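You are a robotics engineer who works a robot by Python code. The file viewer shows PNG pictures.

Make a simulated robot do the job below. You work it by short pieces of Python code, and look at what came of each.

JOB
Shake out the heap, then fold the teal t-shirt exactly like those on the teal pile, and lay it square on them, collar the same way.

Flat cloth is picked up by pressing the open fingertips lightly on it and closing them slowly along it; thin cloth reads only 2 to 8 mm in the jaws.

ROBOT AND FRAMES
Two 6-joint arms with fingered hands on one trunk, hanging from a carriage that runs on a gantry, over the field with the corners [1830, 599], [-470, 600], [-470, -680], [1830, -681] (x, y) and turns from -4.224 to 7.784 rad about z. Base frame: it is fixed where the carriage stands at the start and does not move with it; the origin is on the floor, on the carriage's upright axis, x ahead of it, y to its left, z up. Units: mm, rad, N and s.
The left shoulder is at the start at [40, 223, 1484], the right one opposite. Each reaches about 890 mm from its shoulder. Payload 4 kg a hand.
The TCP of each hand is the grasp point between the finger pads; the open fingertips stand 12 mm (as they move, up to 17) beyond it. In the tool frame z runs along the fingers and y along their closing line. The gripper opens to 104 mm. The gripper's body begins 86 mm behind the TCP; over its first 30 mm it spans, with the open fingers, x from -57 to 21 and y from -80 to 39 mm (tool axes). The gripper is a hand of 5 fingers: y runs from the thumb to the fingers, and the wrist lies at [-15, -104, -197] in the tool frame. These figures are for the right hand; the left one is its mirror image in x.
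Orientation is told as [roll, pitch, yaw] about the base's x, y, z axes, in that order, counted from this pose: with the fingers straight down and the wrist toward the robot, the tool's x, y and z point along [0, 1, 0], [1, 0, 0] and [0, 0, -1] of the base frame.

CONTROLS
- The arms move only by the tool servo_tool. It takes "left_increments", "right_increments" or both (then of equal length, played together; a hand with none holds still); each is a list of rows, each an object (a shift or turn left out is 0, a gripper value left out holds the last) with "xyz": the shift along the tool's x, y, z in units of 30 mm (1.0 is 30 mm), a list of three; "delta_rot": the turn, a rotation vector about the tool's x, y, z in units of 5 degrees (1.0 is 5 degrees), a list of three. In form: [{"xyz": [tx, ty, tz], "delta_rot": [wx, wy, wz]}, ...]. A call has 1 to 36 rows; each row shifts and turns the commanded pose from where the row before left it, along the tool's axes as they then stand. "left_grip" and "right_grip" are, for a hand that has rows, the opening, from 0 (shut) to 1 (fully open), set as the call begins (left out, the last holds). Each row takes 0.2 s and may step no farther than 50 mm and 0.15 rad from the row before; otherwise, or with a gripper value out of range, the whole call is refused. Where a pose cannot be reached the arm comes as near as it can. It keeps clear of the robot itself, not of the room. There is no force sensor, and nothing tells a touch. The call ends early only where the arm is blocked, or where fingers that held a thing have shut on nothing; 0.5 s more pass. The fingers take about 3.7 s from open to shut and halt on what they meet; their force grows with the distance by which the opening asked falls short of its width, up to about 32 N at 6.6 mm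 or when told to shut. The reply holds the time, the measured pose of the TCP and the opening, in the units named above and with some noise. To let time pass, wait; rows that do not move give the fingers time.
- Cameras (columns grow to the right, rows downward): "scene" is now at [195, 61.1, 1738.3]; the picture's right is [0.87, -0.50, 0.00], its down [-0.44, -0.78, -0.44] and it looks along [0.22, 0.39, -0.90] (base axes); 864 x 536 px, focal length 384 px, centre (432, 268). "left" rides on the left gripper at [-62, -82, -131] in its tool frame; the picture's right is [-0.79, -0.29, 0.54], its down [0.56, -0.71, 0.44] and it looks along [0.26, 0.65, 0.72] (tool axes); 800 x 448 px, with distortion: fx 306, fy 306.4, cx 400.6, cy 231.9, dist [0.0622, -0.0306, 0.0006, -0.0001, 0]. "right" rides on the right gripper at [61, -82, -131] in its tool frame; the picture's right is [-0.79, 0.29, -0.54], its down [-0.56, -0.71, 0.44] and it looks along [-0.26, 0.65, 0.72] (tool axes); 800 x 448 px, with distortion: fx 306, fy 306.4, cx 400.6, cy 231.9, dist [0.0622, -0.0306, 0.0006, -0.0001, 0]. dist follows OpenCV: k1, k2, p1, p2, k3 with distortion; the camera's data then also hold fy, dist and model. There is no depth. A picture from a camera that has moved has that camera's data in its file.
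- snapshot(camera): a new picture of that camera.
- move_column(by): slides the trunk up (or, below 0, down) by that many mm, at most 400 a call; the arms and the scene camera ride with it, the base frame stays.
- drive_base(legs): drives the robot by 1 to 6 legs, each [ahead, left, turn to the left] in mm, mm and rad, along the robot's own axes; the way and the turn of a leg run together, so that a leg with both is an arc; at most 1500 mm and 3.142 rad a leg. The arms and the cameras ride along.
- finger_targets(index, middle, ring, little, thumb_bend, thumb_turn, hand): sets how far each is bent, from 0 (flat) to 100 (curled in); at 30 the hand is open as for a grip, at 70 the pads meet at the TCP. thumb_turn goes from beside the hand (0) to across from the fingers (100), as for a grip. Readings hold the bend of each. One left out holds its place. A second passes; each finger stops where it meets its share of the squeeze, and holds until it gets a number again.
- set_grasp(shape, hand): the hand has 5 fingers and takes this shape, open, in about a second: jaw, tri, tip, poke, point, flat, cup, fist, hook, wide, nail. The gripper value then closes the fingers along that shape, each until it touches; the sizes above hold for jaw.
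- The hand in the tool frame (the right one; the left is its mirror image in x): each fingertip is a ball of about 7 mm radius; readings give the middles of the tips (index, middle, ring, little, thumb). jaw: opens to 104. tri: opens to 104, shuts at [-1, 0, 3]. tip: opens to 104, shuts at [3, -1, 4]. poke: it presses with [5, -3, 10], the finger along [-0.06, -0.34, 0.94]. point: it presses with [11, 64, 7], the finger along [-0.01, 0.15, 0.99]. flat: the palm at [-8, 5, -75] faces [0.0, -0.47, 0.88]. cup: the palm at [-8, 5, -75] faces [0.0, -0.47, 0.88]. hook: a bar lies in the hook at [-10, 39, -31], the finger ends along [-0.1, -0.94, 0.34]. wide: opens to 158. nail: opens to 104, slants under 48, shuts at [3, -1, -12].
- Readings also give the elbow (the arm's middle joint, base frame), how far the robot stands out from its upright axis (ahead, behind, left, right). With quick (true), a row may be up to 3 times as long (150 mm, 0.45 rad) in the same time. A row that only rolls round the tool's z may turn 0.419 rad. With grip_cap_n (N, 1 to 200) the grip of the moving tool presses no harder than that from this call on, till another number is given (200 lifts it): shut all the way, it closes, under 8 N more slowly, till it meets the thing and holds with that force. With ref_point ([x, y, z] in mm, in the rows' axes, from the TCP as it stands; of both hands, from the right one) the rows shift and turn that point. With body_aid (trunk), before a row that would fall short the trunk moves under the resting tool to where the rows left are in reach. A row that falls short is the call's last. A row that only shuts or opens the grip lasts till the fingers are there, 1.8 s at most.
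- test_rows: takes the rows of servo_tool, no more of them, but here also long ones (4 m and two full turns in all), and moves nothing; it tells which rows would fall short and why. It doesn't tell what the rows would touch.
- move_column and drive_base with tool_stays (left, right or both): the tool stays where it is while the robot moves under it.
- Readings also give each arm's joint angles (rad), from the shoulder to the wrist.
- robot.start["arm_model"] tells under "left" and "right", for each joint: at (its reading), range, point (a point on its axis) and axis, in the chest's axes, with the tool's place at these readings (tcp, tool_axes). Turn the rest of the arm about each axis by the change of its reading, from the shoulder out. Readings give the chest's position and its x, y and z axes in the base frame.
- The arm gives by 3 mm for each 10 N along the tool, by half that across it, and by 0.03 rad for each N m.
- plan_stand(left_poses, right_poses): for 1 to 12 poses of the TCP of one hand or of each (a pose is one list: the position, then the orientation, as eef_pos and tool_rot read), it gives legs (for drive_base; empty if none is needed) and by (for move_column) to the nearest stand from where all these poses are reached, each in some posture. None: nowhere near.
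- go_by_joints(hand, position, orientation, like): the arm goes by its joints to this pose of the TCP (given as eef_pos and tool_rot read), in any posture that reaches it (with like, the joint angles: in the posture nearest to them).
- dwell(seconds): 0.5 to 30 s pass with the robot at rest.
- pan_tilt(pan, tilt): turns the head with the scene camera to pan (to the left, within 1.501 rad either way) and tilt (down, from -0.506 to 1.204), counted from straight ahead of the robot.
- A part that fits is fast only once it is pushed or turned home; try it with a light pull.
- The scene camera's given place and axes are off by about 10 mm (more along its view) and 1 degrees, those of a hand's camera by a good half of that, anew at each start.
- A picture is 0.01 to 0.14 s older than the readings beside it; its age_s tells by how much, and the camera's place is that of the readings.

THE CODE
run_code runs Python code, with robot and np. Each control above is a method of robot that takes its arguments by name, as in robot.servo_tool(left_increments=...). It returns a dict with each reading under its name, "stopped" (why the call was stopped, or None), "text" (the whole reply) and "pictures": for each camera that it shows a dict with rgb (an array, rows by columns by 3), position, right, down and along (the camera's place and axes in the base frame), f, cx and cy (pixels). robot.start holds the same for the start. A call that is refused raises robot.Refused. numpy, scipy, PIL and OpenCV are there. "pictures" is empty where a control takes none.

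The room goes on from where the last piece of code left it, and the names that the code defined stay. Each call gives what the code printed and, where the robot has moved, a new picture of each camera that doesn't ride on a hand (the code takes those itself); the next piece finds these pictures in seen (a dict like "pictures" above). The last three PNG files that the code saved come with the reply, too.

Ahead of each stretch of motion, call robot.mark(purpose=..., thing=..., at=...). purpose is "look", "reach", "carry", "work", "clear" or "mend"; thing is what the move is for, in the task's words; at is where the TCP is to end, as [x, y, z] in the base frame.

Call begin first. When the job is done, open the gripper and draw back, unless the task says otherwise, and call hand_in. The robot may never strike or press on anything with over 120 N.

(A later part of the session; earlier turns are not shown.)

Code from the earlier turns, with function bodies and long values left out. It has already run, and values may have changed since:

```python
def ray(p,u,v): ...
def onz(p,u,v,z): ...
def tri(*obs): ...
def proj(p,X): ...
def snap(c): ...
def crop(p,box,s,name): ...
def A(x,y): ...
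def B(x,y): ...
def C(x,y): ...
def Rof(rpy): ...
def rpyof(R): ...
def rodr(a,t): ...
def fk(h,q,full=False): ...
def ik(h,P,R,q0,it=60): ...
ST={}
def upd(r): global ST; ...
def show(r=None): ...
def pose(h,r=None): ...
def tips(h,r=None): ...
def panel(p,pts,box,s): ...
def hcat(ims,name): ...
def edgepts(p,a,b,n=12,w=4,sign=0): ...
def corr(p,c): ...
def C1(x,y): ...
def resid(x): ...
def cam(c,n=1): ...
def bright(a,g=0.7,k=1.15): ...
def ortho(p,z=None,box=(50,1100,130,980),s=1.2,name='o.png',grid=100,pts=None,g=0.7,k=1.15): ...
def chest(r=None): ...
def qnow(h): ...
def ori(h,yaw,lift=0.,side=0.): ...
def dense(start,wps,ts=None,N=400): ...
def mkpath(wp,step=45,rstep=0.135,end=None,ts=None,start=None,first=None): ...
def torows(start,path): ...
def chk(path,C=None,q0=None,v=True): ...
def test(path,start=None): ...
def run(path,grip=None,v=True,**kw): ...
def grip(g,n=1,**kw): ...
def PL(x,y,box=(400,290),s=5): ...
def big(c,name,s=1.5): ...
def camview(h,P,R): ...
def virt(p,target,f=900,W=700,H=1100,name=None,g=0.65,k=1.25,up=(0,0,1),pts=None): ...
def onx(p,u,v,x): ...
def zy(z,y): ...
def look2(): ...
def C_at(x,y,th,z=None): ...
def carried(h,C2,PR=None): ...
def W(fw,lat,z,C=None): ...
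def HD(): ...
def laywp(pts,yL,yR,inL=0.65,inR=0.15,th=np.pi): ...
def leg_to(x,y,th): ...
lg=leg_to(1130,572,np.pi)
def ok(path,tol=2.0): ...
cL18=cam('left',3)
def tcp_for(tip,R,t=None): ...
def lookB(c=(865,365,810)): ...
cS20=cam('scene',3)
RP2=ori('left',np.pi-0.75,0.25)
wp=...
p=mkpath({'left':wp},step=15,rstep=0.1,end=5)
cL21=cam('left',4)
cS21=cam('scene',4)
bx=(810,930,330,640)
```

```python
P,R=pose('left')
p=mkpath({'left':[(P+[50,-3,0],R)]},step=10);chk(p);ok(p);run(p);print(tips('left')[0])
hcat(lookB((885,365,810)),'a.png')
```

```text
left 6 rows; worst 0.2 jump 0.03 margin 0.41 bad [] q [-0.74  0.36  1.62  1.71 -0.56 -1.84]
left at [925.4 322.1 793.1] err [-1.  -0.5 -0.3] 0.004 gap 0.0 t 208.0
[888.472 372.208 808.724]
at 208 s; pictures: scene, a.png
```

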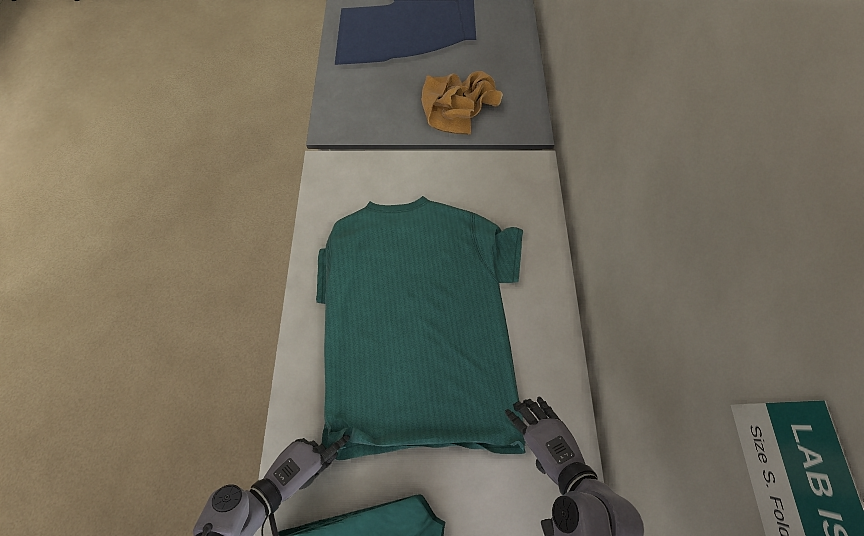

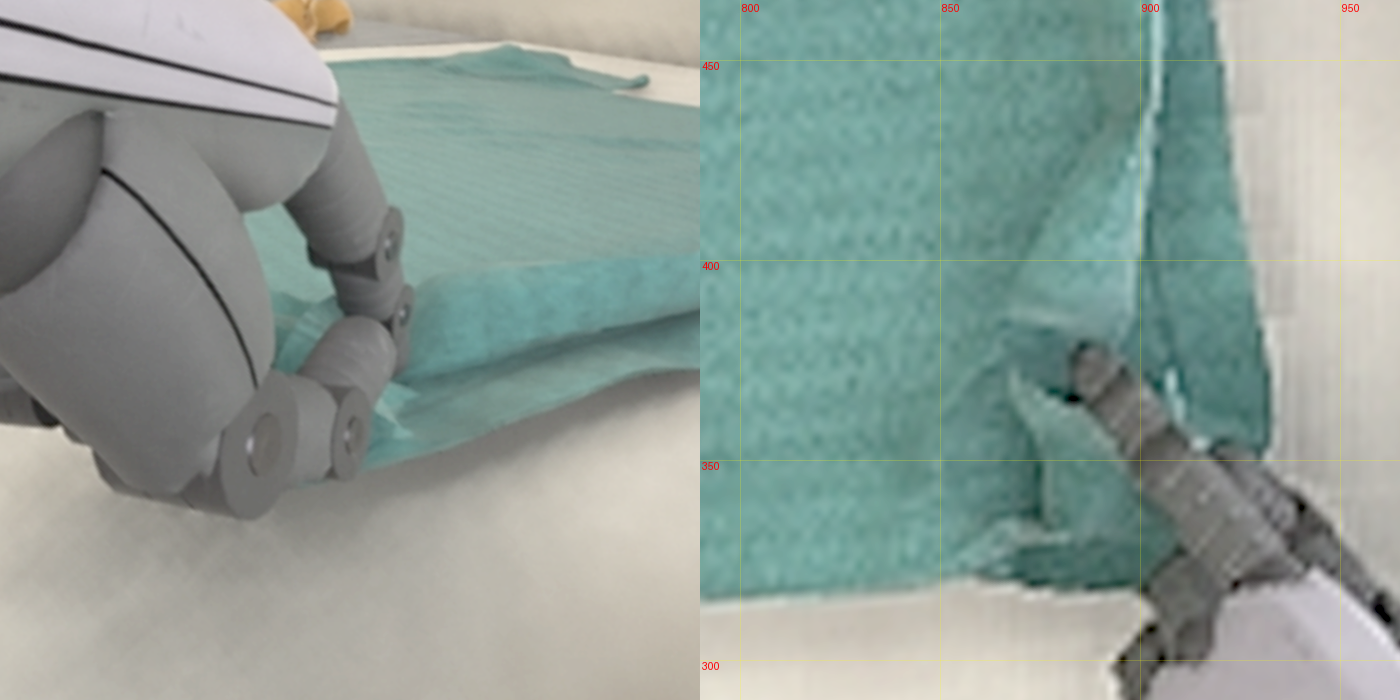

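```python
P,R=pose('left')
RJ=ori('left',np.pi-0.35)
p=mkpath({'left':[(P+[0,0,30],R),([895,355,880],RJ)]},step=25);chk(p);ok(p);run(p)
upd(robot.set_grasp(shape='jaw',hand='left'))
for x in (880,930): chk({'left':[(np.array([x,365,812.]),RJ)]})
cS22=cam('scene',3);ortho(cS22,803,(150,1000,200,900),1.5,'a.png');hcat(lookB((900,365,810)),'b.png')
```

```text
left 5 rows; worst 0.2 jump 0.42 margin 0.24 bad [] q [-0.87 -0.06  2.07  0.35 -0.63 -0.63]
left at [896.  355.  879.4] err [ 1.   0.  -0.6] 0.009 gap 0.0 t 209.7
left 1 rows; worst 0.1 jump 0.27 margin 0.33 bad [] q [-0.73 -0.07  1.8   0.4  -0.51 -0.71]
left 1 rows; worst 0.0 jump 0.24 margin 0.31 bad [] q [-0.84 -0.06  1.83  0.49 -0.43 -0.8 ]
at 211 s; pictures: scene, a.png, b.png
```

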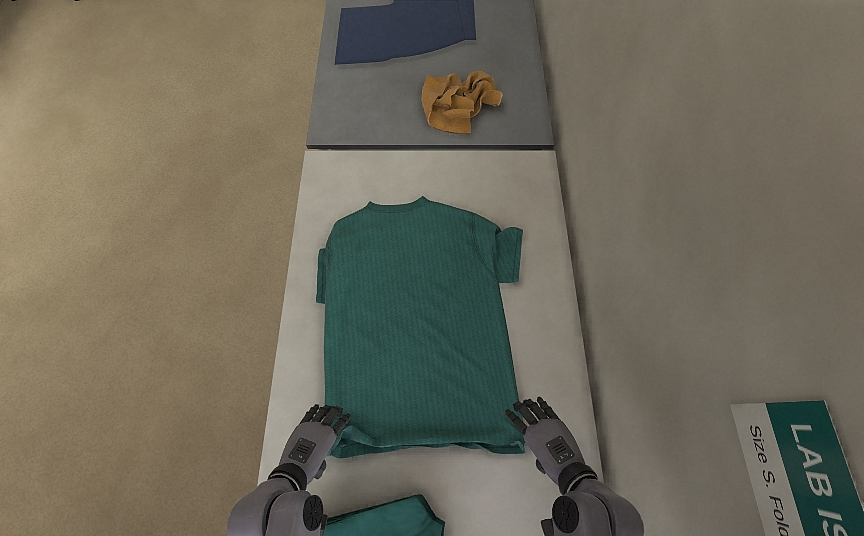

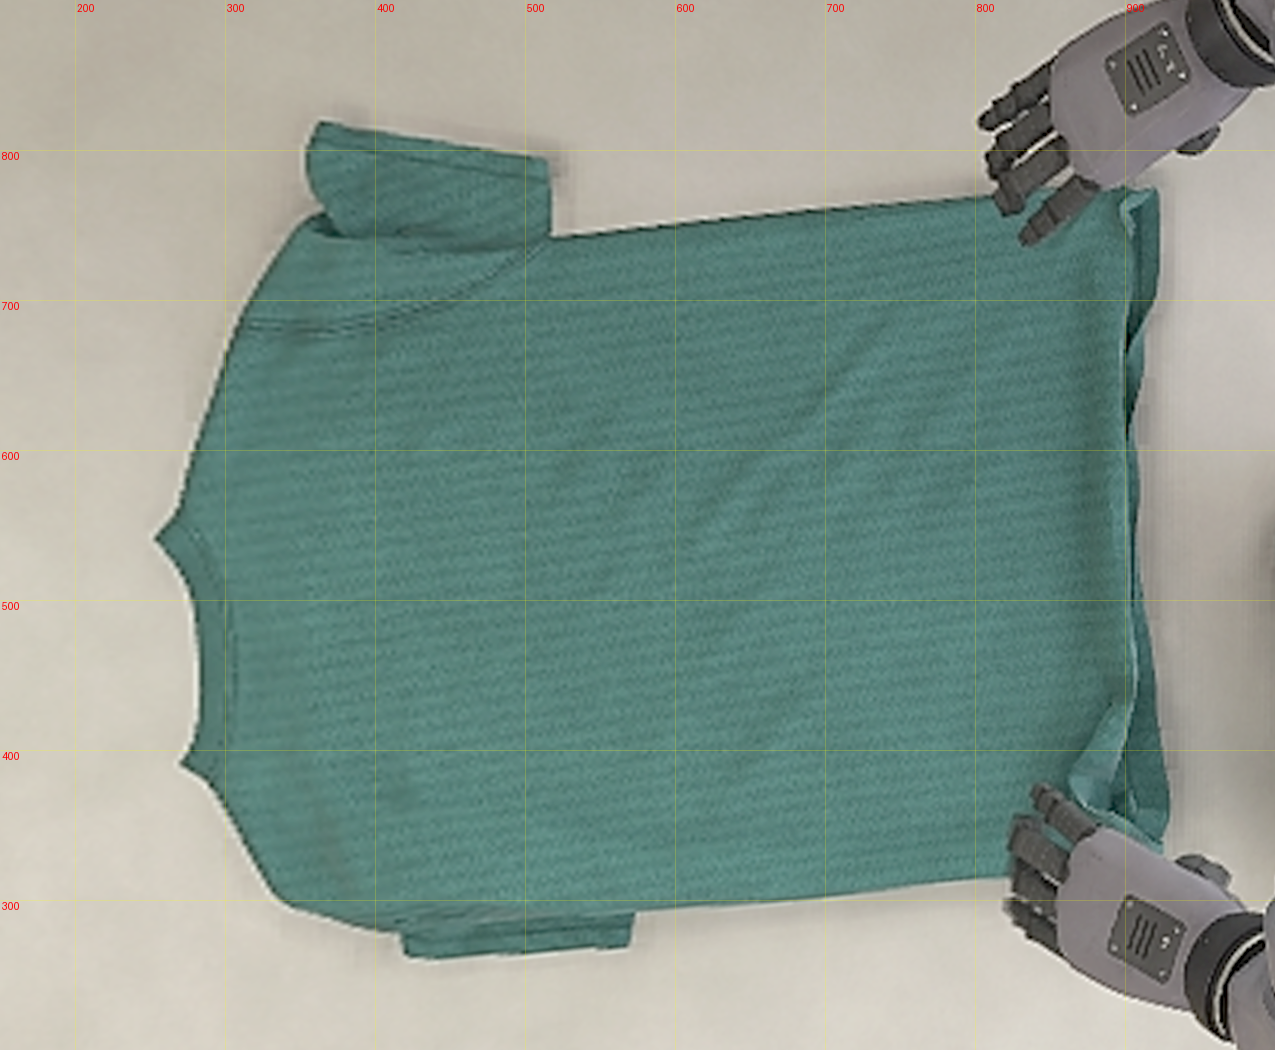

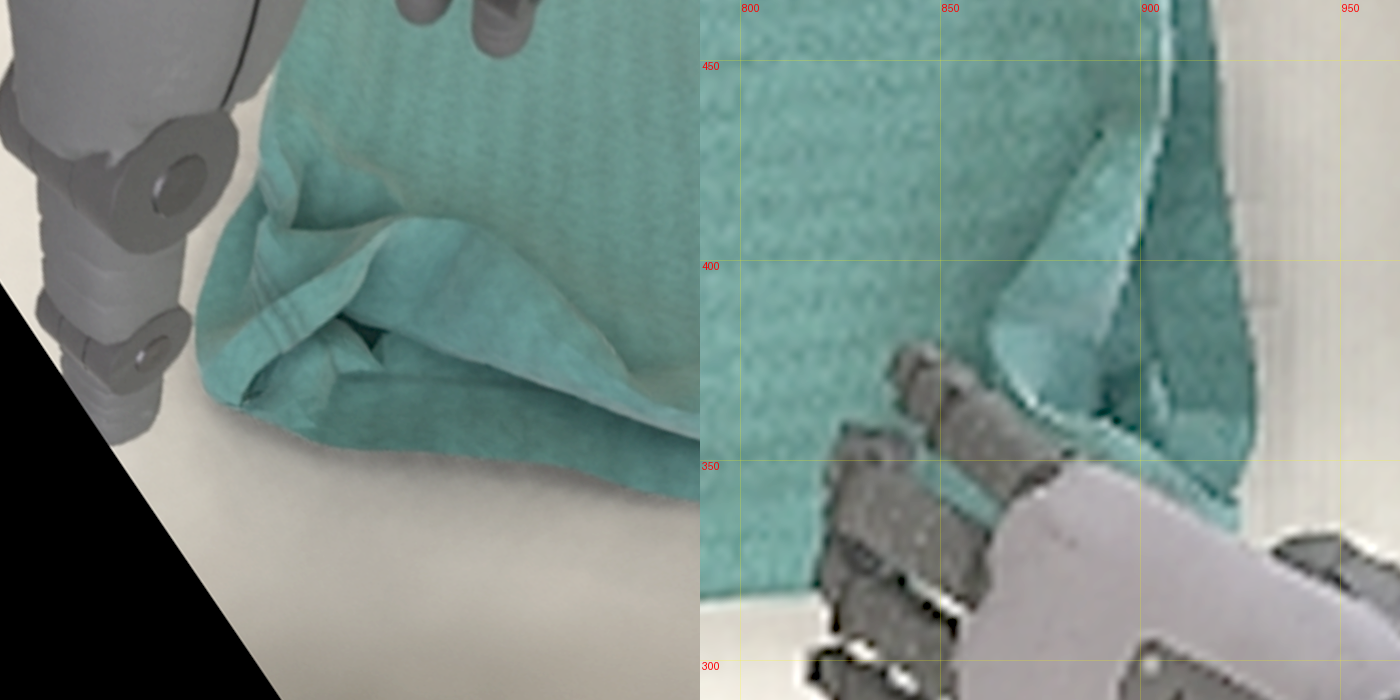

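```python
RJ=ori('left',np.pi-0.25,0.02)
yv=RJ[:,1]
T=np.array([903,383,0])+yv*28.5;T[2]=811.5;print(T)
p=mkpath({'left':[(T+[0,0,45],RJ),(T,RJ)]},step=14,end=5);chk(p);ok(p);run(p,grip={'left':0.4});print(tips('left'),ST['left_bend'])
hcat(lookB((900,375,810)),'a.png')
```

```text
[875.392 390.05  811.5  ]
left 8 rows; worst 0.2 jump 0.05 margin 0.19 bad [] q [-0.73 -0.18  1.77  0.28 -0.44 -0.63]
left hand would fall short: row 3, 4 (row 3: the arm would meet the robot's body; short by 13.0 mm and 0.035 rad; another posture of the arm reaches the last pose; with body_aid the robot looks for a place from which the rows are in reach)
left fingertips at the last pose, as now bent (base frame): [[822.0, 415.0, 810.0], [816.0, 395.0, 809.0], [811.0, 375.0, 813.0], [809.0, 350.0, 830.0], [934.0, 375.0, 809.0]]
Traceback (most recent call last):
  File "code83", line 5, in <module>
    p=mkpath({'left':[(T+[0,0,45],RJ),(T,RJ)]},step=14,end=5);chk(p);ok(p);run(p,grip={'left':0.4});print(tips('left'),ST['left_bend'])
                                                                     ~~^^^
  File "code70", line 5, in ok
    if 'every row is in reach' not in r['text']: print(r['text'][:500]);raise RuntimeError('not in reach')
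                                                                        ^^^^^^^^^^^^^^^^^^^^^^^^^^^^^^^^^^
RuntimeError: not in reach
at 211 s; pictures: scene
```

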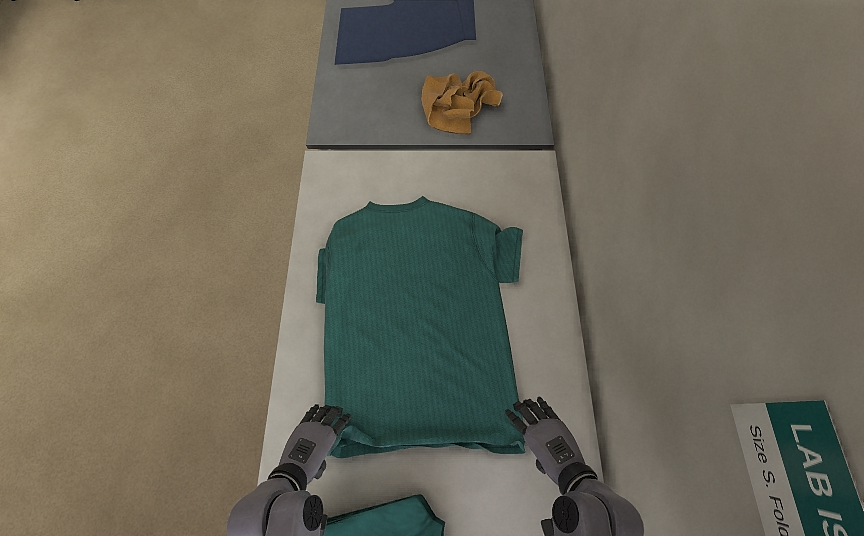

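```python
RJ=ori('left',np.pi-0.42,0.02)
yv=RJ[:,1]
T=np.array([903,377,0])+yv*28.5;T[2]=811.5;print(T)
p=mkpath({'left':[(T+[0,0,38],RJ)]},step=6);chk(p);ok(p);run(p,grip={'left':0.4})
p=mkpath({'left':[(T,RJ)]},step=14,end=5);ok(p);run(p);print(tips('left'),ST['left_bend'])
hcat(lookB((900,375,810)),'a.png')
```

```text
[876.982 388.619 811.5  ]
left 9 rows; worst 0.1 jump 0.02 margin 0.26 bad [] q [-0.78 -0.14  1.96  0.4  -0.63 -0.8 ]
left at [877.5 388.7 849.3] err [ 0.5  0.1 -0.2] 0.004 gap 41.9 t 213.4
left at [876.3 388.3 813.7] err [-0.7 -0.3  2.2] 0.009 gap 42.5 t 214.6
[[854.143 407.677 810.194]
 [846.874 390.881 809.96 ]
 [839.022 374.534 814.142]
 [830.125 355.53  825.803]
 [902.861 376.314 810.246]] [54.0, 54.0, 54.0, 54.0, 53.0, 100.0]
at 215 s; pictures: scene, a.png
```

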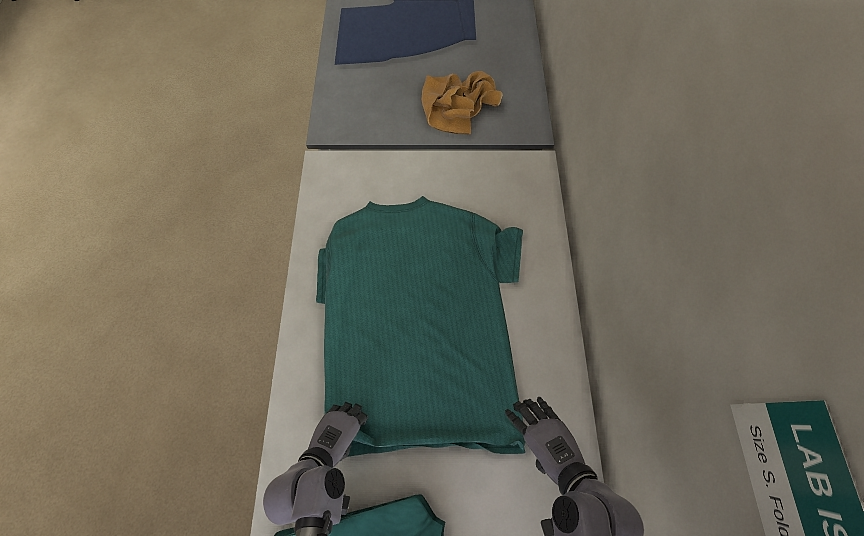

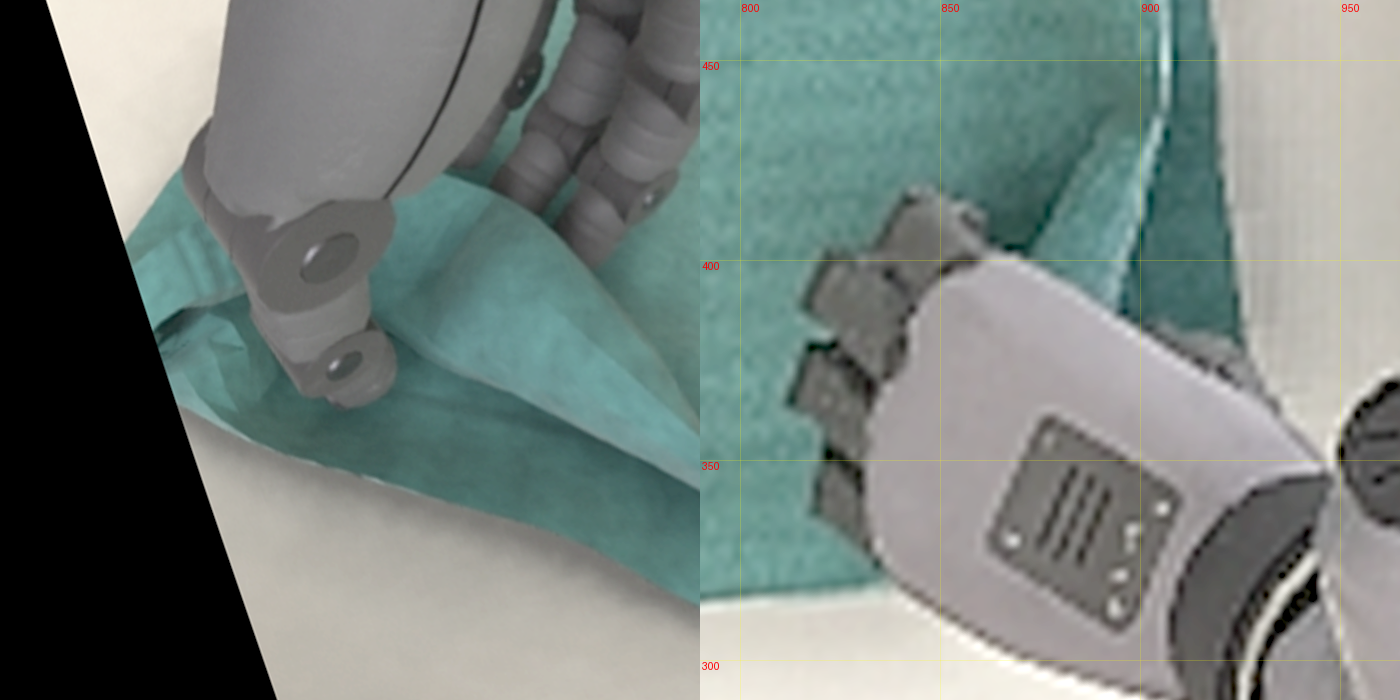

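```python
ims=[]
for g in (0.6,0.8):
    upd(robot.servo_tool(left_increments=[{'xyz':[0,-5.2/30,0]}]*2,left_grip=g));print(tips('left')[[0,1,4]].round(1).tolist(),ST['left_finger_gap'])
    ims.append(virt(cam('left'),[920,375,808],f=700,W=700,H=600)['im'])
hcat(ims,'a.png');ortho(cam('scene',2),808,(790,1000,290,500),4,'b.png',50,g=0.6,k=1.3);
```

```text
[[853.7, 408.4, 809.8], [845.3, 391.1, 810.2], [922.0, 367.0, 808.9]] 63.2
[[854.1, 409.8, 810.0], [845.1, 391.8, 810.3], [939.4, 359.4, 810.0]] 84.0
at 217 s; pictures: scene, a.png, b.png
```

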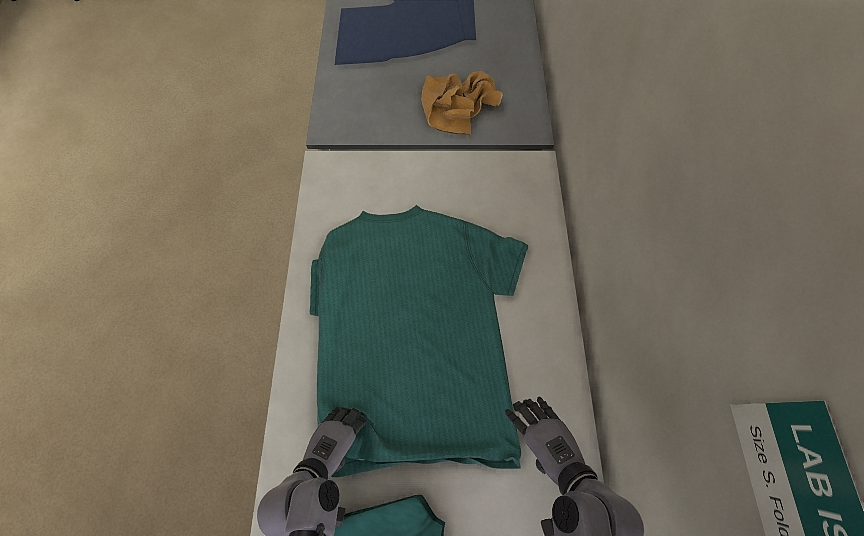

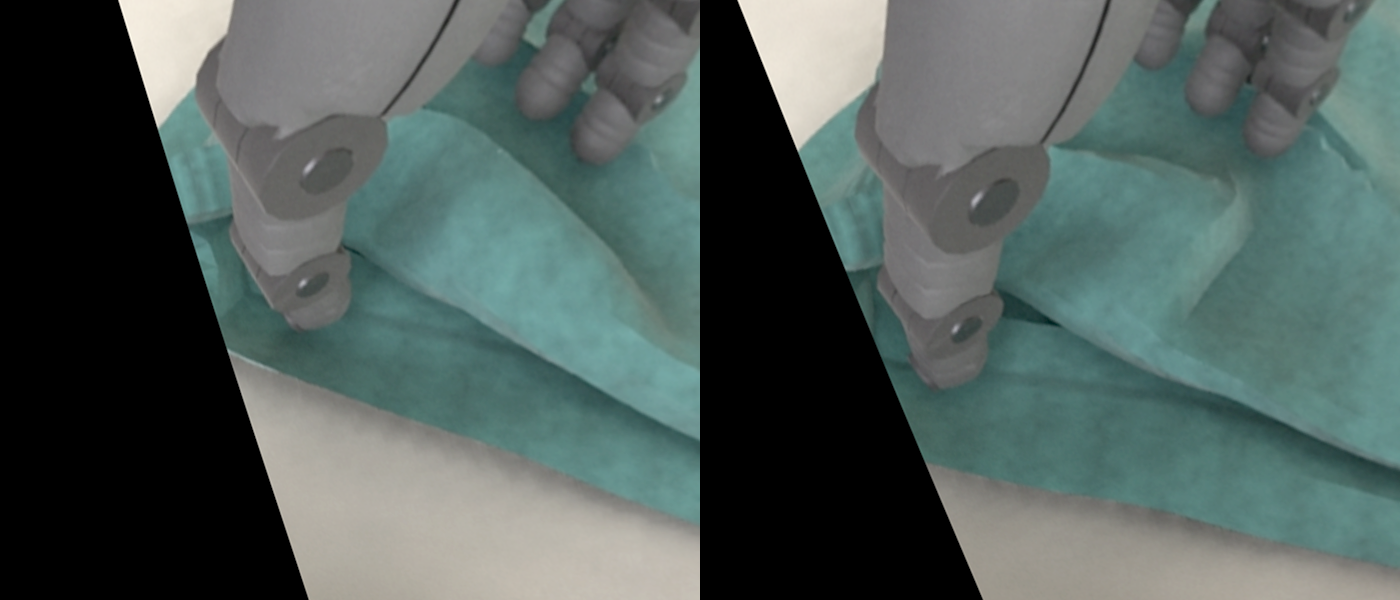

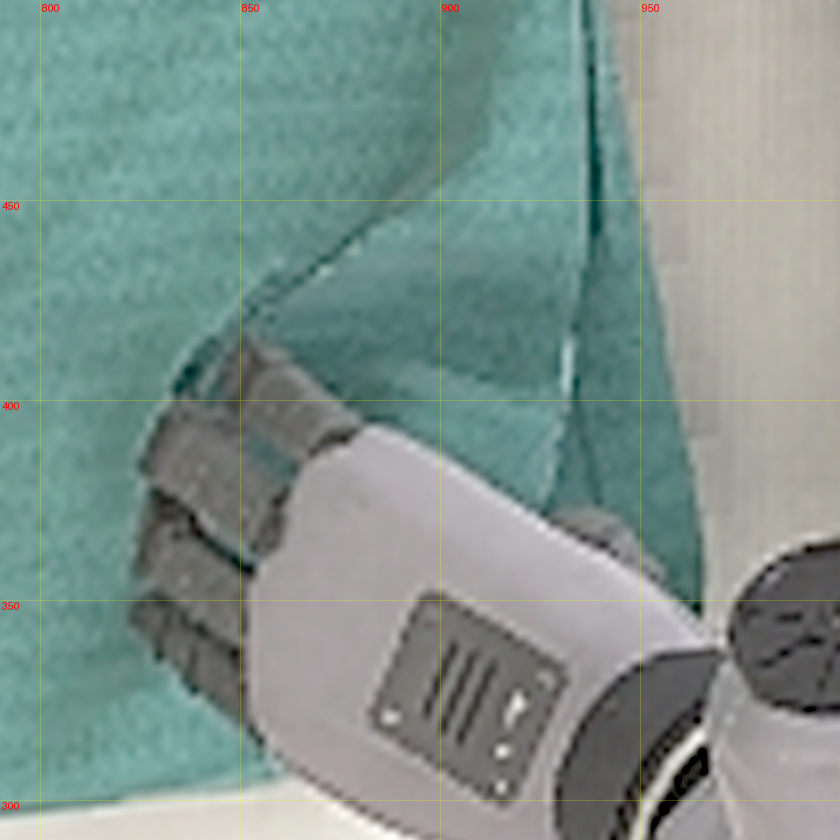

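```python
P,R=pose('left')
p=mkpath({'left':[(P+[0,0,25],R),([915,345,885],ori('left',np.pi-0.5,0.0))]},step=25);chk(p);ok(p);run(p)
cL23=cam('left',3);cS23=cam('scene',3);cR23=cam('right',3)
v1=virt(cL23,[935,350,812],f=1100,W=700,H=700);v2=ortho(cS23,808,(840,1015,270,445),4,None,50,g=0.6,k=1.3);hcat([v1['im'],v2],'b.png')
ortho(cS23,803,(200,1060,180,900),1.5,'a.png');
```

```text
left 4 rows; worst 0.0 jump 0.09 margin 0.23 bad [] q [-0.92  0.05  2.11  0.5  -0.65 -0.77]
STOPPED stopped in row 3 (left hand): the held thing left the tool; the commanded pose is now the measured one
time_s: 217.9
left_eef_pos: [903.8, 368.0, 862.6]
left_tool_rot: [-0.002, -0.009, 2.677]
left_finger_gap: 81.5
left_shape: jaw
left_bend: [39.0, 38.0, 38.0, 38.0, 39.0, 99.0]
left_fingertips: [[-10.5, 48.0, 4.3], [9.6, 48.8, 4.0], [29.5, 48.4, 0.1], [53.2, 47.1, -14.4], [0.8, -48.5, 3.3]]
left_joint angles: [-0.857, -0.051, 0.0, 2.026, 0.469, -0.635, -0.817]
left_elbow: [1251.0, 367.0, 1235.0]
rig
left at [903.8 368.  862.6] err [-11.2  23.  -22.4] 0.037 gap 81.5 t 217.9
at 218 s; pictures: scene, b.png, a.png
```

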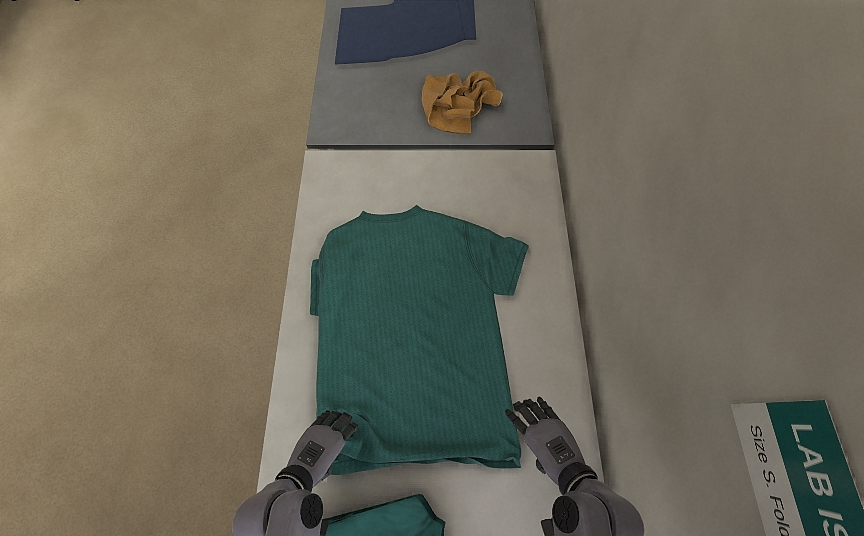

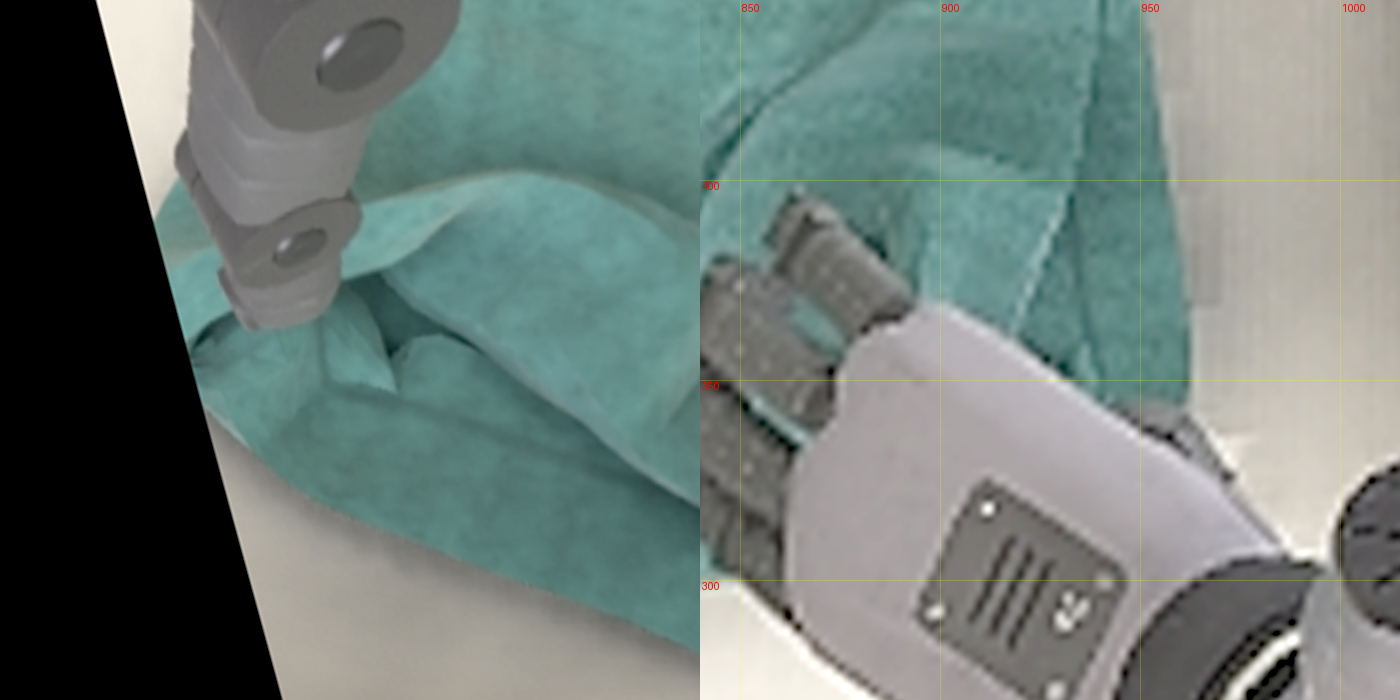

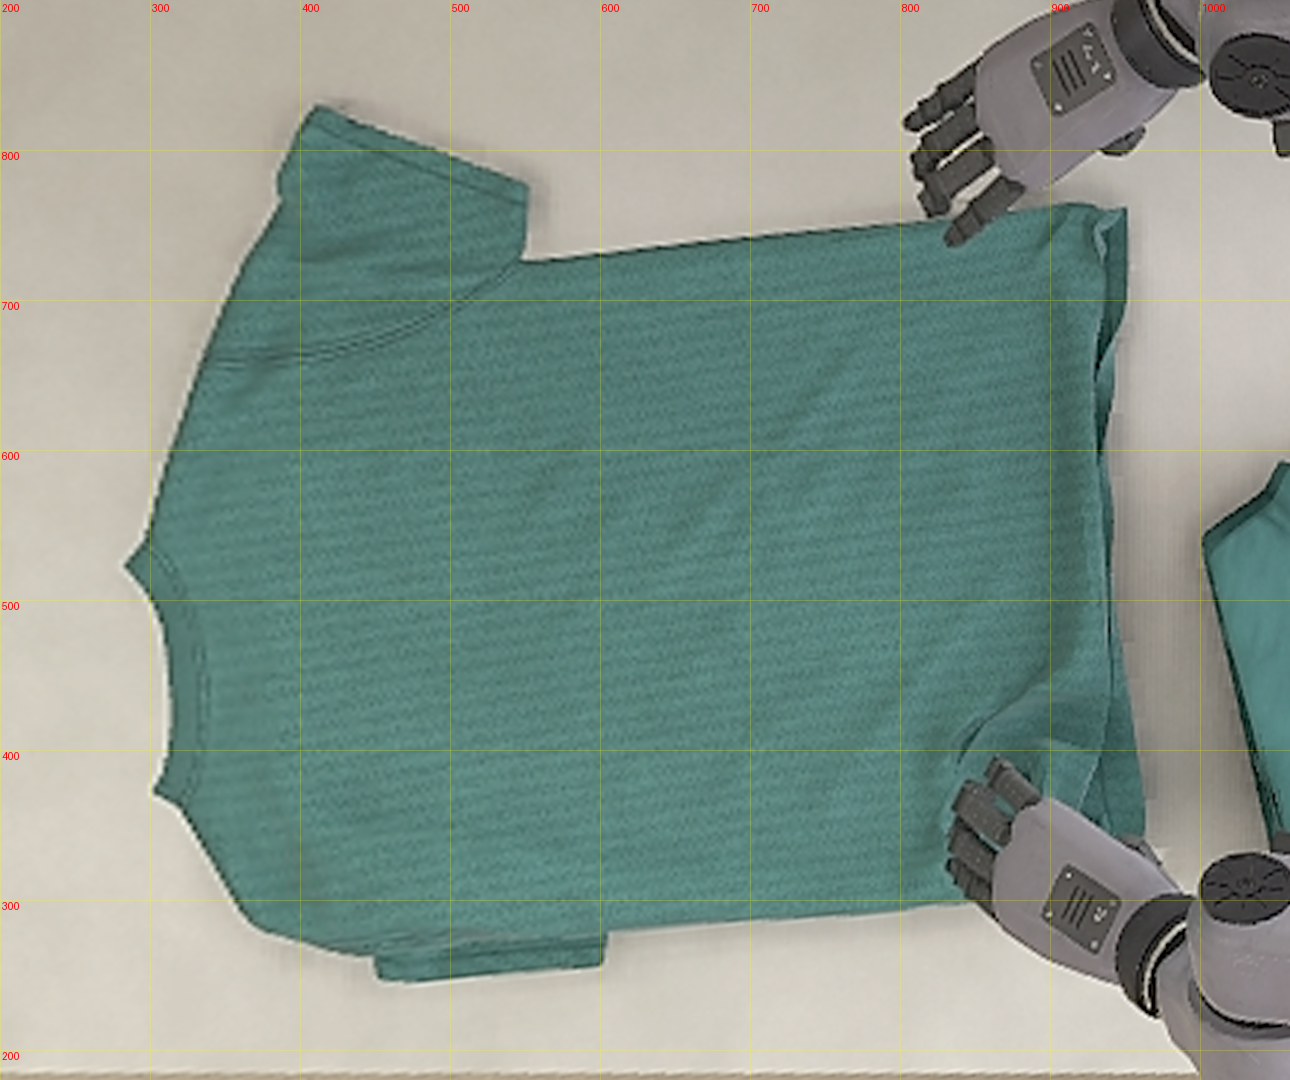

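```python
print(tri((v1,395,390),(cS23,*proj(cS23,[934,358,808])[0])))
for uv in [(395,390),(352,292),(325,335),(440,338),(400,355)]:
    print(uv,[onz(v1,*uv,z).round().tolist() for z in (806,815,825)])
upd(robot.set_grasp(shape='tip',hand='left'));print(ST['left_fingertips'])
RT=ori('left',2.15,0.0)
p=mkpath({'left':[([935,356,868],RT)]},step=8,rstep=0.06);chk(p);ok(p);run(p,grip={'left':0.28});print(ST['left_fingertips'],tips('left'))
cL24=cam('left',3);cS24=cam('scene',3)
v3=virt(cL24,[935,355,812],f=1100,W=700,H=700);v4=ortho(cS24,808,(840,1015,270,445),4,None,50,g=0.6,k=1.3);hcat([v3['im'],v4],'b.png')
```

```text
(array([934.559, 358.176, 803.435]), [1.0878396116352875, 1.0878396116353835])
(395, 390) [[936.0, 360.0, 806.0], [939.0, 361.0, 815.0], [943.0, 363.0, 825.0]]
(352, 292) [[922.0, 343.0, 806.0], [926.0, 346.0, 815.0], [931.0, 348.0, 825.0]]
(325, 335) [[932.0, 343.0, 806.0], [936.0, 345.0, 815.0], [940.0, 348.0, 825.0]]
(440, 338) [[923.0, 362.0, 806.0], [927.0, 363.0, 815.0], [931.0, 365.0, 825.0]]
(400, 355) [[929.0, 357.0, 806.0], [933.0, 359.0, 815.0], [937.0, 360.0, 825.0]]
[[-10.8, 56.5, 3.9], [9.8, -3.8, -43.2], [26.0, -7.1, -51.2], [42.2, -9.9, -55.1], [-0.6, -59.6, 1.3]]
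left 9 rows; worst 0.2 jump 0.05 margin 0.29 bad [] q [-0.86  0.17  2.07  0.78 -0.89 -1.24]
left at [935.7 356.9 868.1] err [0.7 0.9 0.1] 0.002 gap 30.4 t 221.1
[[-6.9, 20.8, 4.8], [10.5, -3.9, -46.9], [25.7, -6.3, -54.5], [42.3, -8.6, -62.0], [0.0, -21.7, 3.1]] [[930.047 378.073 863.3  ]
 [929.065 347.876 915.   ]
 [917.679 337.524 922.6  ]
 [905.067 326.488 930.1  ]
 [947.614 338.763 865.   ]]
at 221 s; pictures: scene, b.png
```

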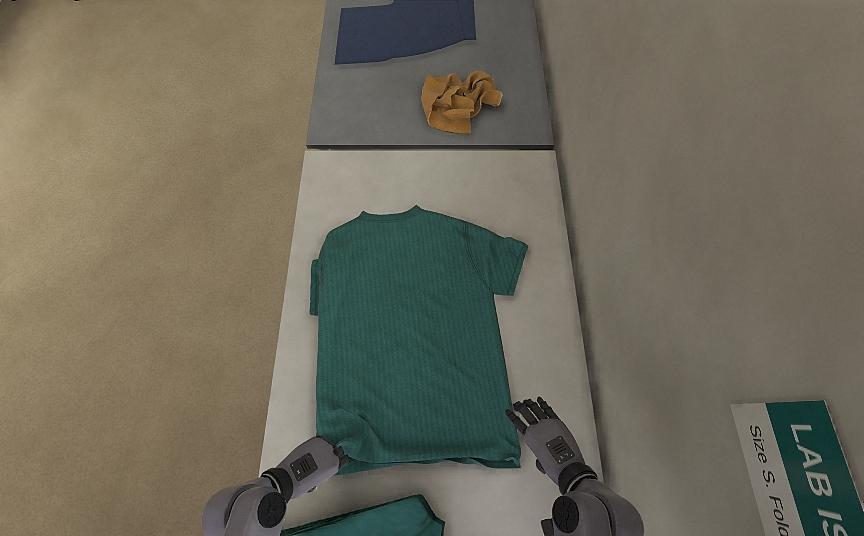

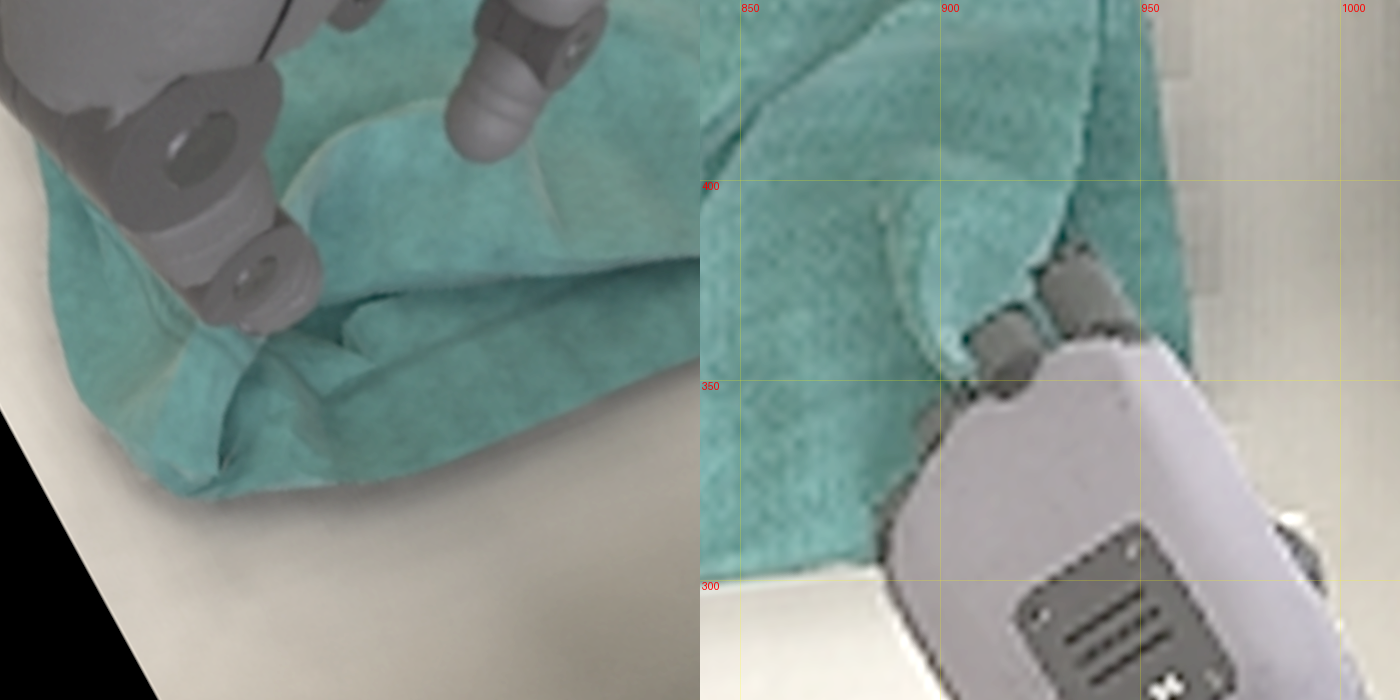

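```python
for n,a,b in [('fin tip',(395,390),(372,358)),('stitch low',(325,388),(322,402)),('stitch top',(322,335),(272,345)),('flap edge',(440,338),(368,303)),('flap edge2',(400,355),(343,322)),('corner',(200,365),(220,470)),('backfold',(465,345),(400,294))]:
    print(n,tri((v1,*a),(v3,*b)))
print(v1['position'],v3['position'])
```

```text
fin tip (array([935.595, 359.597, 806.626]), [0.3912542459241602, 0.3912542459243305])
stitch low (array([940.379, 347.725, 803.77 ]), [0.2750072029638157, 0.27500720296373143])
stitch top (array([931.12 , 342.219, 809.733]), [2.827740372198455, 2.827740372198391])
flap edge (array([923.366, 362.454, 807.588]), [0.052361221702118946, 0.05236122170234891])
flap edge2 (array([928.181, 356.817, 807.883]), [1.7579007403883817, 1.757900740388408])
corner (array([947.466, 325.026, 802.859]), [0.13871932578631196, 0.1387193257860226])
backfold (array([925.511, 367.928, 812.737]), [0.7393222285449162, 0.7393222285450818])
[1005.378  387.965  990.677] [1032.868  324.068  996.96 ]
at 221 s; pictures: none, as the robot has not moved
```

```python
RT=ori('left',2.2,0.04)
p=mkpath({'left':[([941,359,835],RT),([939,358,818],RT),([931,354,816],RT)]},step=12,end=3);ok(p);run(p);print(tips('left')[[0,4]])
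a=virt(cam('left'),[935,355,810],f=900,W=700,H=600)['im']
grip({'left':0},n=1);print(tips('left')[[0,4]])
b=virt(cam('left'),[935,355,810],f=900,W=700,H=600)['im'];hcat([a,b],'a.png')
```

```text
left at [930.4 353.  815.6] err [-0.6 -1.  -0.4] 0.007 gap 30.7 t 223.0
[[923.76  374.044 811.559]
 [942.984 335.481 811.699]]
left gap 0.0 pos [930.1, 353.2, 815.7] bend [76.0, 95.0, 98.0, 99.0, 72.0, 100.0] t 225.7
[[941.294 344.491 818.29 ]
 [918.623 358.037 817.908]]
at 226 s; pictures: scene, a.png
```

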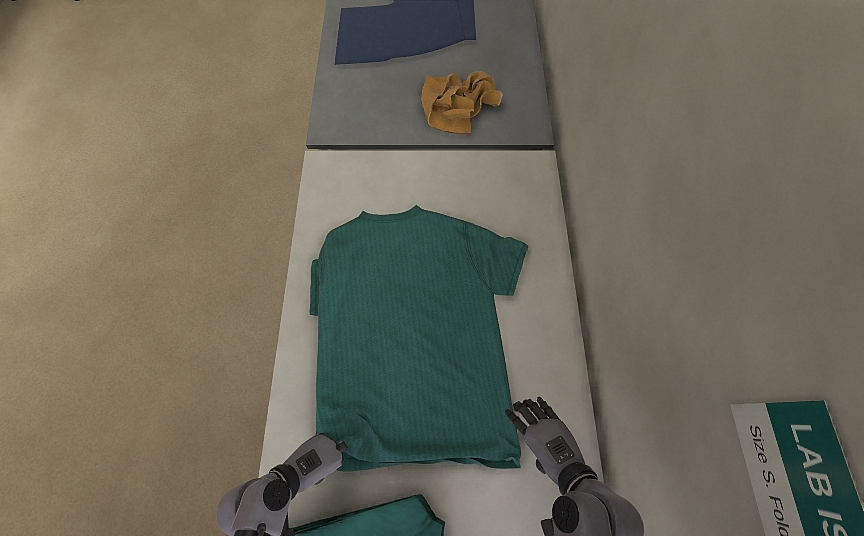

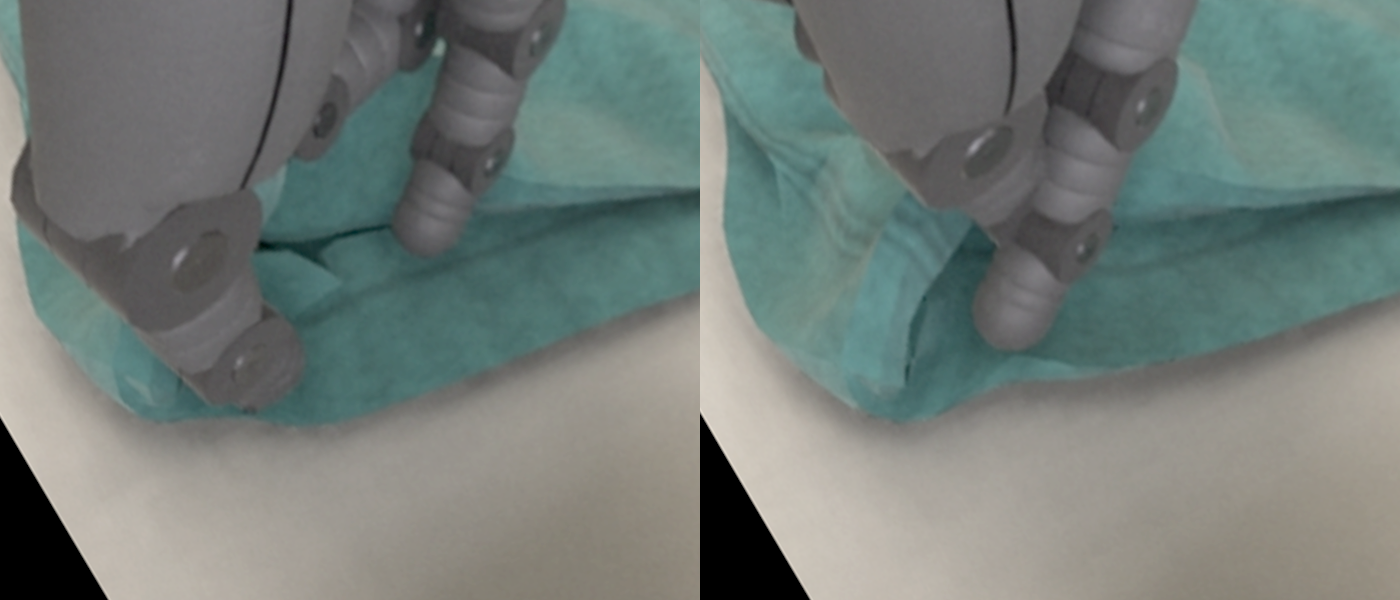

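```python
def run2(path,grip=None,**kw):
    # like run, but goes on after a 'held thing left' stop of an opening hand
    if run(path,grip,**kw): return True
    if 'left the tool' not in str(ST.get('stopped')): return False
    h0=next(iter(path));i=int(np.argmin([sum(np.linalg.norm(path[h][k][0]-pose(h)[0]) for h in path) for k in range(len(path[h0]))]))
    i=min(i+1,len(path[h0])-1)
    rest={h:path[h][i:] for h in path}
    if max(np.linalg.norm(rest[h][0][0]-pose(h)[0]) for h in path)>48: rest={h:path[h][i-1:] for h in path}
    return run(rest,None,**kw)
P,R=pose('left')
run(mkpath({'left':[(P+[0,0,45],R)]},step=15))
virt(cam('left'),[935,355,830],f=800,W=900,H=700,name='a.png');
```

```text
left at [930.3 353.5 861. ] err [0.2 0.3 0.3] 0.0 gap 0.0 t 227.0
at 227 s; pictures: scene, a.png
```

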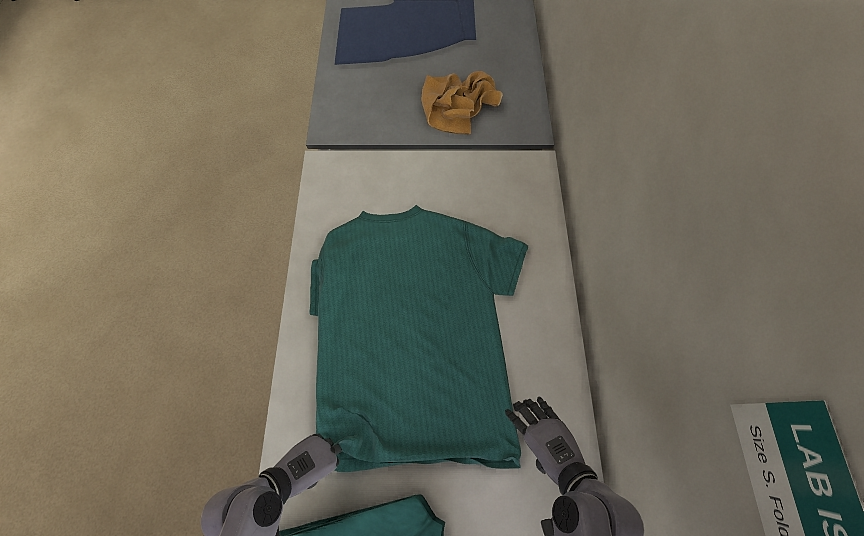

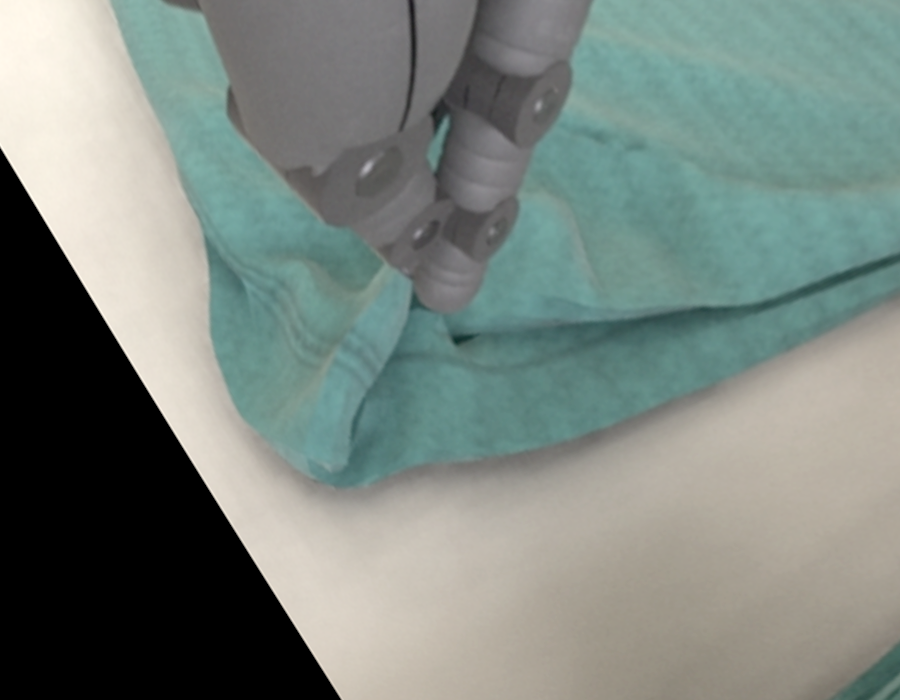

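```python
robot.mark(purpose='reach',thing='shoulders of the teal t-shirt, to shake the tucked hem out',at=[355,310,812])
th=np.pi
p=mkpath({'left':[(W(260,200,950),ori('left',th-0.6,0.1))],'right':[(W(260,-160,950),ori('right',th+0.6,0.1))]},step=40);chk(p);ok(p);run(p)
upd(robot.set_grasp(shape='jaw',hand='left'));print(ST['stands out'])
def legs_via(pts):
    X,Y=chest()[0][:2];H=HD();out=[]
    for x,y,t in pts:
        d=(t-H+np.pi)%(2*np.pi)-np.pi
        v=np.array([x-X,y-Y]);a=-(H+d/2);v=np.array([[np.cos(a),-np.sin(a)],[np.sin(a),np.cos(a)]])@v
        if abs(d)>1e-3: v=v/(2*np.sin(d/2)/d)
        out.append([float(v[0]),float(v[1]),float(d)]);X,Y,H=x,y,t
    return out
lg=legs_via([(480,440,1.63),(-90,402,0.12)]);print(lg)
upd(robot.drive_base(legs=lg));show()
cS25=cam('scene',3);ortho(cS25,803,(200,1060,180,900),1.5,'a.png');
```

```text
left 5 rows; worst 0.0 jump 0.12 margin 0.28 bad [] q [-0.65  0.02  2.23  0.48 -0.98 -0.73]
right 5 rows; worst 0.0 jump 0.08 margin 0.21 bad [] q [-0.63 -0.19  2.23  0.39 -1.05 -0.86]
right hand would fall short: row 4, 5 (row 4: the arm would meet the robot's body; short by 20.0 mm and 0.035 rad; another posture of the arm reaches the last pose; with body_aid the robot looks for a place from which the rows are in reach)
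left fingertips at the last pose, as now bent (base frame): [[797.0, 373.0, 947.0], [793.0, 358.0, 997.0], [787.0, 343.0, 1005.0], [780.0, 328.0, 1010.0], [788.0, 368.0, 949.0]]
right fingertips at the last pose, as now bent (base frame): [[750.0, 691.0, 953.
Traceback (most recent call last):
  File "code91", line 4, in <module>
    p=mkpath({'left':[(W(260,200,950),ori('left',th-0.6,0.1))],'right':[(W(260,-160,950),ori('right',th+0.6,0.1))]},step=40);chk(p);ok(p);run(p)
                                                                                                                                    ~~^^^
  File "code70", line 5, in ok
    if 'every row is in reach' not in r['text']: print(r['text'][:500]);raise RuntimeError('not in reach')
                                                                        ^^^^^^^^^^^^^^^^^^^^^^^^^^^^^^^^^^
RuntimeError: not in reach
at 227 s; pictures: scene
```

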